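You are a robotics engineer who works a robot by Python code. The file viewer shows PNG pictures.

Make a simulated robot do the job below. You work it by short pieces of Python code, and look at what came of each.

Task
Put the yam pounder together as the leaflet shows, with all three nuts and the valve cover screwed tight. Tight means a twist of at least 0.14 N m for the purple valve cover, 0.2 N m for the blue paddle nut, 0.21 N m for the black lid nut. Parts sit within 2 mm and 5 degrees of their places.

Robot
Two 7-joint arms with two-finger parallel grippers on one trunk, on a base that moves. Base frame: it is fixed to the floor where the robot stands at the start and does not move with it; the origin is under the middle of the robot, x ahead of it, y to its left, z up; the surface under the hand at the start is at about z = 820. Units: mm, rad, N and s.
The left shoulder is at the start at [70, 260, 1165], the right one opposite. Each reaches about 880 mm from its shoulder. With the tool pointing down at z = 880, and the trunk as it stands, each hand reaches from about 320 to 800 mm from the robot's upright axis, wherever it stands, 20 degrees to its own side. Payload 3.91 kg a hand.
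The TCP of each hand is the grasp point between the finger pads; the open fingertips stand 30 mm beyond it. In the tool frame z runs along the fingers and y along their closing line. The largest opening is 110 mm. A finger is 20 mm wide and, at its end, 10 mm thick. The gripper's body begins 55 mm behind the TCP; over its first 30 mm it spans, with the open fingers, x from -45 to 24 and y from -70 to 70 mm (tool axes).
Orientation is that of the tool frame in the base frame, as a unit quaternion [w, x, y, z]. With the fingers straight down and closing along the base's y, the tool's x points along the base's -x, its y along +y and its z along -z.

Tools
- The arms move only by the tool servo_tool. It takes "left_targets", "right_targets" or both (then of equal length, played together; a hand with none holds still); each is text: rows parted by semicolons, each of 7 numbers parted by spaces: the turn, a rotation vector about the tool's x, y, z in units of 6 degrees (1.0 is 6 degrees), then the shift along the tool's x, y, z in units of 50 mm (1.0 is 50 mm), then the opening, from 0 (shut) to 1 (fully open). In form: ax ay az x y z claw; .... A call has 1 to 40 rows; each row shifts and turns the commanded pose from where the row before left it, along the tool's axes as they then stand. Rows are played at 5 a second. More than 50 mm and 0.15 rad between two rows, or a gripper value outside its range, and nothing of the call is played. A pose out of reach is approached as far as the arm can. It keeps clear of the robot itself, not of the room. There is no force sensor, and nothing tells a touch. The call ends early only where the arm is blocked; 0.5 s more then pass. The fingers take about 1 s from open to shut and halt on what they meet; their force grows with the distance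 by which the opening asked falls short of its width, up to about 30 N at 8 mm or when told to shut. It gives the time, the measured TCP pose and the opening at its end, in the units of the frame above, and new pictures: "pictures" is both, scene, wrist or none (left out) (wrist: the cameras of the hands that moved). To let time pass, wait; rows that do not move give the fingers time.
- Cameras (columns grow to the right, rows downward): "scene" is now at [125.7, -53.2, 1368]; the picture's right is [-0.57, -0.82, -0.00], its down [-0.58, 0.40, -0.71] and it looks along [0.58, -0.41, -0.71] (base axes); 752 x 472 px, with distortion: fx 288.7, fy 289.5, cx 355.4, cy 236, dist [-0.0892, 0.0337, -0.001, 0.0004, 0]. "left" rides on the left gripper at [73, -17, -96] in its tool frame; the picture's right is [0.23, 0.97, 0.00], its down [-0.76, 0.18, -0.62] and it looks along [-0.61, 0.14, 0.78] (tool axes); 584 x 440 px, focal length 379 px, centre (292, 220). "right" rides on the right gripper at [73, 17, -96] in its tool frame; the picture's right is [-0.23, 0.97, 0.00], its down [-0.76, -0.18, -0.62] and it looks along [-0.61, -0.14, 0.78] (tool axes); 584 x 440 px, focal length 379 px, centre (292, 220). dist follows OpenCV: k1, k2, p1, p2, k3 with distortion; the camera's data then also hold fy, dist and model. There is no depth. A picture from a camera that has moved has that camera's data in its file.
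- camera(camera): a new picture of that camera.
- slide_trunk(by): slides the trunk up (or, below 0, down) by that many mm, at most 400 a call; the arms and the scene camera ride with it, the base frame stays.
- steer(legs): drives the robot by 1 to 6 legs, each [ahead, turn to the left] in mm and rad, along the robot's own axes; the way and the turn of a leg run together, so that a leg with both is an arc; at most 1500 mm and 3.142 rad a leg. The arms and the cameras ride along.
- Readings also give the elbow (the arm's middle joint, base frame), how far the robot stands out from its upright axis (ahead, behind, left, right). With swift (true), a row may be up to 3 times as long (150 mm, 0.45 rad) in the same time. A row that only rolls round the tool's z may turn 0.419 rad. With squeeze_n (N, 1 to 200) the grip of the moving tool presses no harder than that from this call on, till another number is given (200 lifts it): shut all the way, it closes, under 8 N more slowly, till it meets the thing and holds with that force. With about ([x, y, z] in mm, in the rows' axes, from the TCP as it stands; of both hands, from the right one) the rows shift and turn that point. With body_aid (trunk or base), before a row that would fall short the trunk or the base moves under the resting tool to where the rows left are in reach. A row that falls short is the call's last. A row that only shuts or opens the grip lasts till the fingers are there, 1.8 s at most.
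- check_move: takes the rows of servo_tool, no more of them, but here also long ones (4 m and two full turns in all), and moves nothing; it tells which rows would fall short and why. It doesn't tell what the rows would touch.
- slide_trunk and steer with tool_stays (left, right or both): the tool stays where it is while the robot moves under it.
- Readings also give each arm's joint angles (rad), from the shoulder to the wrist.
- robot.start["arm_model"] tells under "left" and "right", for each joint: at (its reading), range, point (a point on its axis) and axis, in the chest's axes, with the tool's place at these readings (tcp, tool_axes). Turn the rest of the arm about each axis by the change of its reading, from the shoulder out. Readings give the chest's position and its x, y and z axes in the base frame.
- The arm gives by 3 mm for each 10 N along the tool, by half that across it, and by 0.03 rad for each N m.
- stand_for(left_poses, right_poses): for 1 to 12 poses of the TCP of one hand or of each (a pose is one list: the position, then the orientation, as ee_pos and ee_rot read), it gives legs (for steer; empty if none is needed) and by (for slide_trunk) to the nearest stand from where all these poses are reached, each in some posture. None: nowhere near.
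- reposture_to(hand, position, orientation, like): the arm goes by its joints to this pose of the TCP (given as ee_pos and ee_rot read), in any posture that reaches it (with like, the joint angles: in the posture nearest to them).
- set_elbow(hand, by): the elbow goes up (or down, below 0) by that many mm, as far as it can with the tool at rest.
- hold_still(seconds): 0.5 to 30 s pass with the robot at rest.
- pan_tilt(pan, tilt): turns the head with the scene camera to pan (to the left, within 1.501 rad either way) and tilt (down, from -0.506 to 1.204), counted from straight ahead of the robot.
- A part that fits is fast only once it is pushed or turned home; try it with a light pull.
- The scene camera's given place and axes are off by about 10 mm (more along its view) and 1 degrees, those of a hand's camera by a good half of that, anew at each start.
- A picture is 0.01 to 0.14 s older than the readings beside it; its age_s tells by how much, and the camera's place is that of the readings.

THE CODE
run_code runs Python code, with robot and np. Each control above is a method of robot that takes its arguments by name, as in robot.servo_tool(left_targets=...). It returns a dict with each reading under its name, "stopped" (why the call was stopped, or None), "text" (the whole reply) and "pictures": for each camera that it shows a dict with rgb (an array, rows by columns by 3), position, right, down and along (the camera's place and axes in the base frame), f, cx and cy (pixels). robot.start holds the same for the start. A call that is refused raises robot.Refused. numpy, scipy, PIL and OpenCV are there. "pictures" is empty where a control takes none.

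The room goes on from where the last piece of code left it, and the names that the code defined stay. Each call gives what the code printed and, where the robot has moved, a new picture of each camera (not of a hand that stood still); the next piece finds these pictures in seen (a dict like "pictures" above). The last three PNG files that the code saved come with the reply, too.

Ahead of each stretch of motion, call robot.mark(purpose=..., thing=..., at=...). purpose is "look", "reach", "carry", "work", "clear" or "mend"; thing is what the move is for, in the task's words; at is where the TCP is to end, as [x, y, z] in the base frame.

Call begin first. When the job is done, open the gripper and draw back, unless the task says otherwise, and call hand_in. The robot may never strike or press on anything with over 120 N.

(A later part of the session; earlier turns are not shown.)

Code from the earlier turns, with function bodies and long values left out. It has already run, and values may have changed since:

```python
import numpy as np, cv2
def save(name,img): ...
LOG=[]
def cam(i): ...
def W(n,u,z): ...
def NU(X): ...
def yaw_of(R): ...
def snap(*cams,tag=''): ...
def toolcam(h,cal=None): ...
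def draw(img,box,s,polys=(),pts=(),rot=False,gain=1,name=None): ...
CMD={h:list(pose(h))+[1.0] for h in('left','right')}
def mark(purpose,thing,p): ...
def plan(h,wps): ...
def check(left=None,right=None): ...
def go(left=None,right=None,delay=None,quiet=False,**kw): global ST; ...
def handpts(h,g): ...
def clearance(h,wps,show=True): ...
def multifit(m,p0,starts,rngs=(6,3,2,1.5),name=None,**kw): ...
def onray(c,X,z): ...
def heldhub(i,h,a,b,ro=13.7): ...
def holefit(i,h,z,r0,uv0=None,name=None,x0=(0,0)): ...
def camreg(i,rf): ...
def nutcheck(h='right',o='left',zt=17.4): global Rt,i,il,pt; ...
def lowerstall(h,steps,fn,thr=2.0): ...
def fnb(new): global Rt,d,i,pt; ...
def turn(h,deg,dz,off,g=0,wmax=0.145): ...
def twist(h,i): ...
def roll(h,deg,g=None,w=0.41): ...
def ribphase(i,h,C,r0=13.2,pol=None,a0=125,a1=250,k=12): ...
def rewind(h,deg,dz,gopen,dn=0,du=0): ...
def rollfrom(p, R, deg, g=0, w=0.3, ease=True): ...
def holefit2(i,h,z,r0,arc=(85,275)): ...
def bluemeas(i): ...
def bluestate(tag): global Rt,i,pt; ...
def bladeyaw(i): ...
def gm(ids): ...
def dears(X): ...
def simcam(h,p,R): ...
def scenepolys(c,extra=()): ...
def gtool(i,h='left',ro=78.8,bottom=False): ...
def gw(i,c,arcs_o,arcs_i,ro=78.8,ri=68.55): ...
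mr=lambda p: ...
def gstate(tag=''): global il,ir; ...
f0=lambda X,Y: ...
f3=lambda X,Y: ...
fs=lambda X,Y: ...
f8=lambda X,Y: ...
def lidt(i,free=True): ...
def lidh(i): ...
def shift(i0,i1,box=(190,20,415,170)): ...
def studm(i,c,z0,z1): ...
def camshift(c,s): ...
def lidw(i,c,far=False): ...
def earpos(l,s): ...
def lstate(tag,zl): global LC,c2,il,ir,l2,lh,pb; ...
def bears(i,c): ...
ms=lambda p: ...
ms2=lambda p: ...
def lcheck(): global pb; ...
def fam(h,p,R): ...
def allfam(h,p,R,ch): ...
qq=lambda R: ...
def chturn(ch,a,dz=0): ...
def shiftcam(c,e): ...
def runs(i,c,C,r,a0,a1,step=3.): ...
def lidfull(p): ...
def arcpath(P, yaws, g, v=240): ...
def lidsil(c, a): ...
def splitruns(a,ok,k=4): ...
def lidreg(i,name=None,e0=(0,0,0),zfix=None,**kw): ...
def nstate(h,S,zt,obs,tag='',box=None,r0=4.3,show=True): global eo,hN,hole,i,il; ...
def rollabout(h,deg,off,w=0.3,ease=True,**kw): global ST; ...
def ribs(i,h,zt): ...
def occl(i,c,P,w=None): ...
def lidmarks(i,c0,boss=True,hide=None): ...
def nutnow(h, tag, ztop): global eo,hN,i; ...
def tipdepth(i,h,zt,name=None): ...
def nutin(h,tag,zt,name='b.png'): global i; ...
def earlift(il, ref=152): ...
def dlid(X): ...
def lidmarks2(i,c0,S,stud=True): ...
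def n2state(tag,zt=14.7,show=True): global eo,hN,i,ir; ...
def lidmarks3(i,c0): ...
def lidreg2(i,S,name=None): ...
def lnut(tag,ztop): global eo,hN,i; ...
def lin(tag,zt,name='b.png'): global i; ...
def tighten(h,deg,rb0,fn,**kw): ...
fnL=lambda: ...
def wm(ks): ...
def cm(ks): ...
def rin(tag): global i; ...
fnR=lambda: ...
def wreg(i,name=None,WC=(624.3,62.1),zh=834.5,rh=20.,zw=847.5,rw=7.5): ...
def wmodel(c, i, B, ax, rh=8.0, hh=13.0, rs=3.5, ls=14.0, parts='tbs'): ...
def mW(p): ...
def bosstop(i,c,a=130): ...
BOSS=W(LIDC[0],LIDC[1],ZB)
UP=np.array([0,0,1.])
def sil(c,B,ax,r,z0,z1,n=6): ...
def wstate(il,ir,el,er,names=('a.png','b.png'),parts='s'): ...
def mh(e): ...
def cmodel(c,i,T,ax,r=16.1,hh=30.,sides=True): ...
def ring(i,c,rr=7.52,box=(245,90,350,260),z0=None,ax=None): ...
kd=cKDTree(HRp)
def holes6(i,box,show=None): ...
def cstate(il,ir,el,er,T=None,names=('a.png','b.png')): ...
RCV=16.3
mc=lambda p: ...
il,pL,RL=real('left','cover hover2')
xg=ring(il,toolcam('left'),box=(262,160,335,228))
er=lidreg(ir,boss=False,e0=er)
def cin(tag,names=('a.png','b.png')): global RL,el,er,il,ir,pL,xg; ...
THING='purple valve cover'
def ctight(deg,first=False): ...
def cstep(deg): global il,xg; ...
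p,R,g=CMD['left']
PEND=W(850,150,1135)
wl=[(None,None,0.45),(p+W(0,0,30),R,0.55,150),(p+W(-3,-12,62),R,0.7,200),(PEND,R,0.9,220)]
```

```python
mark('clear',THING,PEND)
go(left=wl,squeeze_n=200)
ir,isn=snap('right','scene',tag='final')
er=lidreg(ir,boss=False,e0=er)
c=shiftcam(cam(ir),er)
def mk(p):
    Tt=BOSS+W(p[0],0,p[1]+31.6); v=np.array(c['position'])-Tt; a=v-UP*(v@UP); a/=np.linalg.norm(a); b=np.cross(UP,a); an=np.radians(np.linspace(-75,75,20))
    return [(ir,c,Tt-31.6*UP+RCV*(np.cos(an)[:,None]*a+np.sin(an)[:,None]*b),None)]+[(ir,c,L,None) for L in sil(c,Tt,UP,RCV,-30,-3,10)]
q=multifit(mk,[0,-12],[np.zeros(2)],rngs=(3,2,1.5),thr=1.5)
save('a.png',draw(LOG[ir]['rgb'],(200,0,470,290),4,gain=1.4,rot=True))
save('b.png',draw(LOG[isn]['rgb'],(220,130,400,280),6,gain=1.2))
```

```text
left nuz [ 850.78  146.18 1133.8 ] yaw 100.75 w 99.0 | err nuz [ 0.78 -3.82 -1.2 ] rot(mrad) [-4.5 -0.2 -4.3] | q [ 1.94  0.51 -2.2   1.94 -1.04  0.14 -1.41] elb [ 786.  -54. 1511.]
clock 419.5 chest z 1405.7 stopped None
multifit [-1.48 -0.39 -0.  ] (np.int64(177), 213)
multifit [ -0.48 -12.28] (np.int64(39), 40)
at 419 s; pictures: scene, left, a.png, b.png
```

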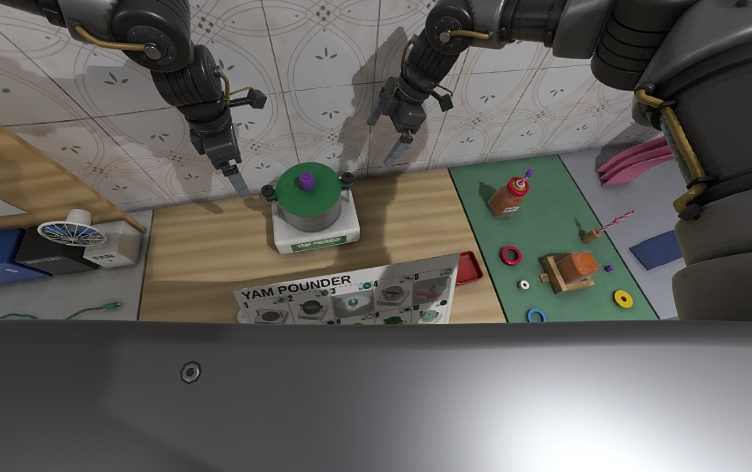

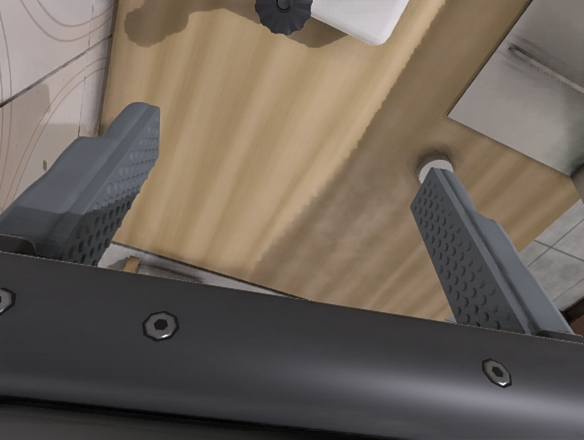

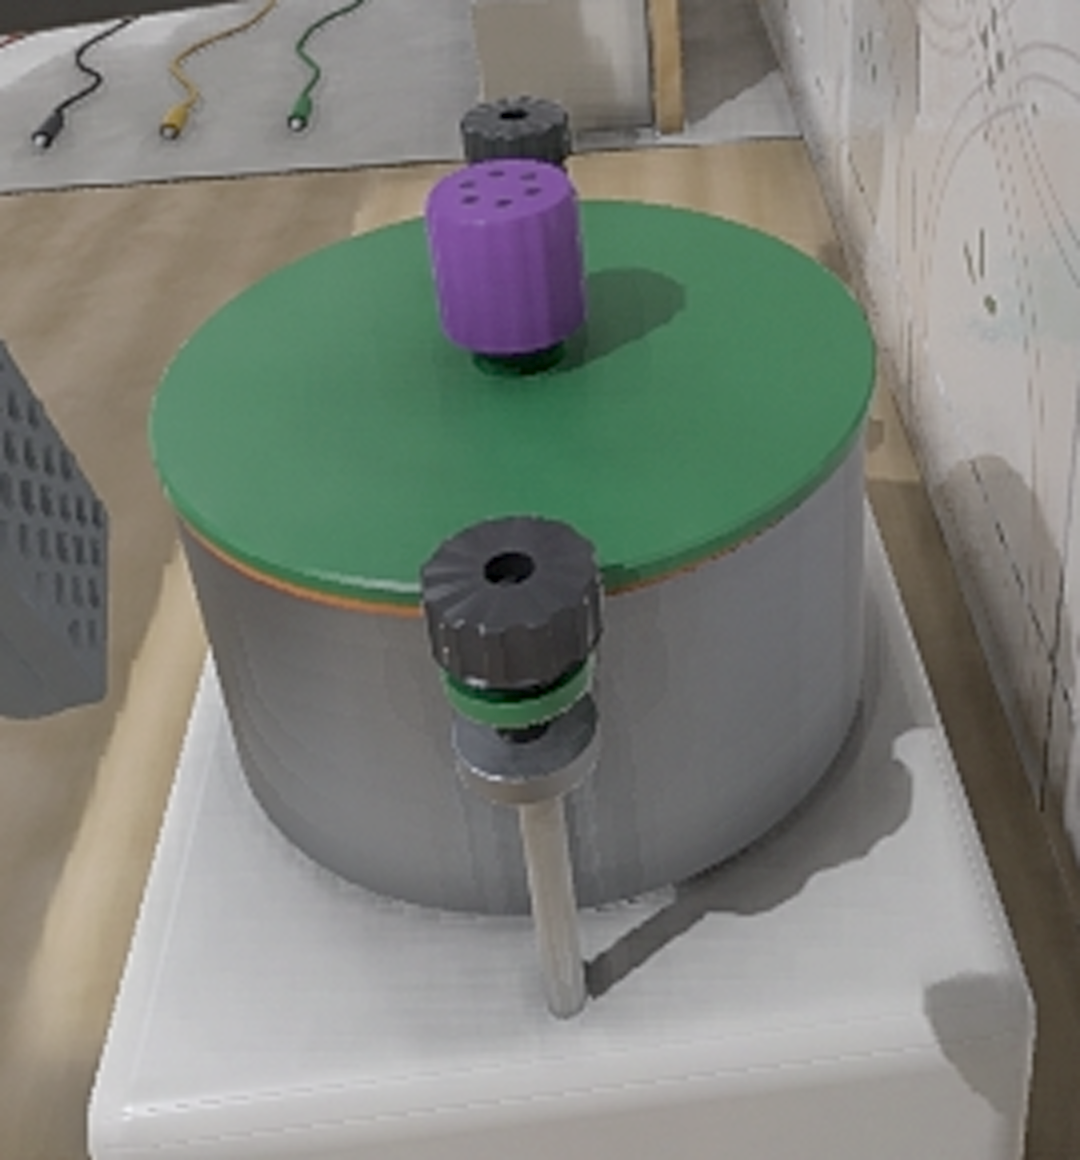

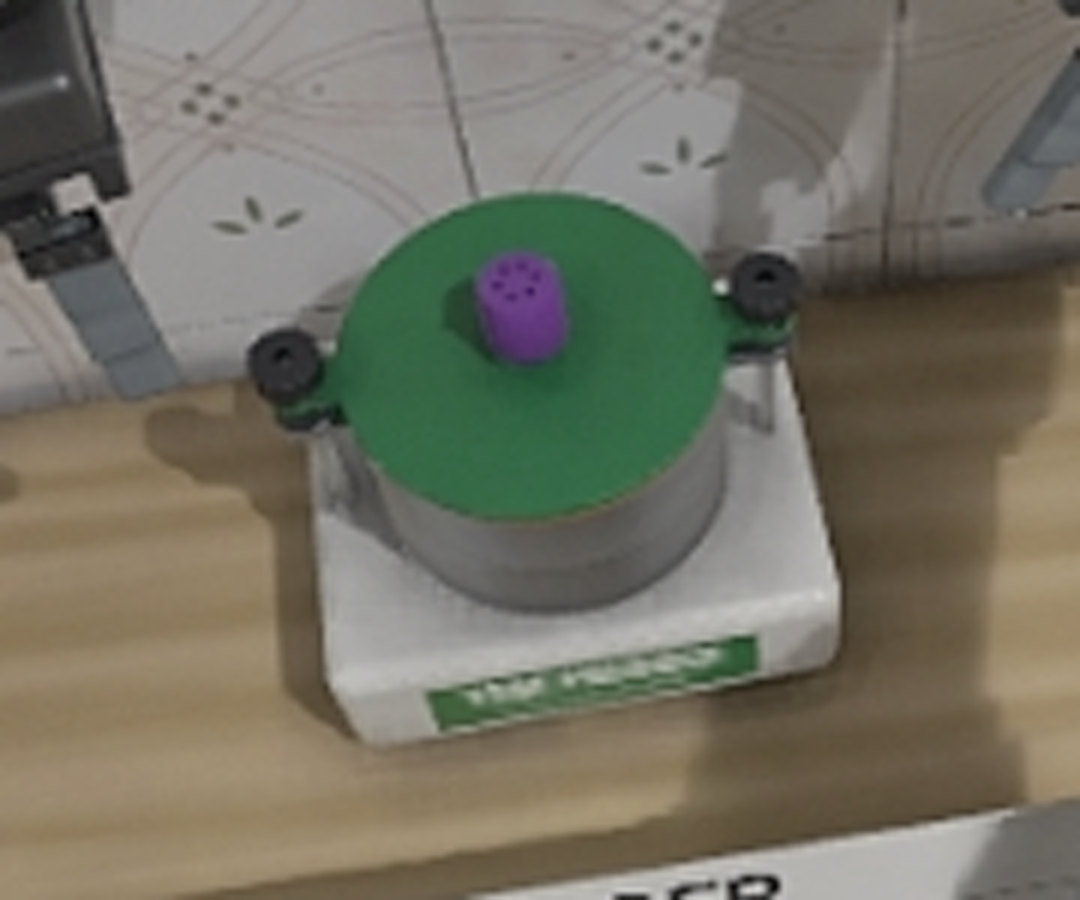

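Request:
hand_in()

```text
Handed in.
```

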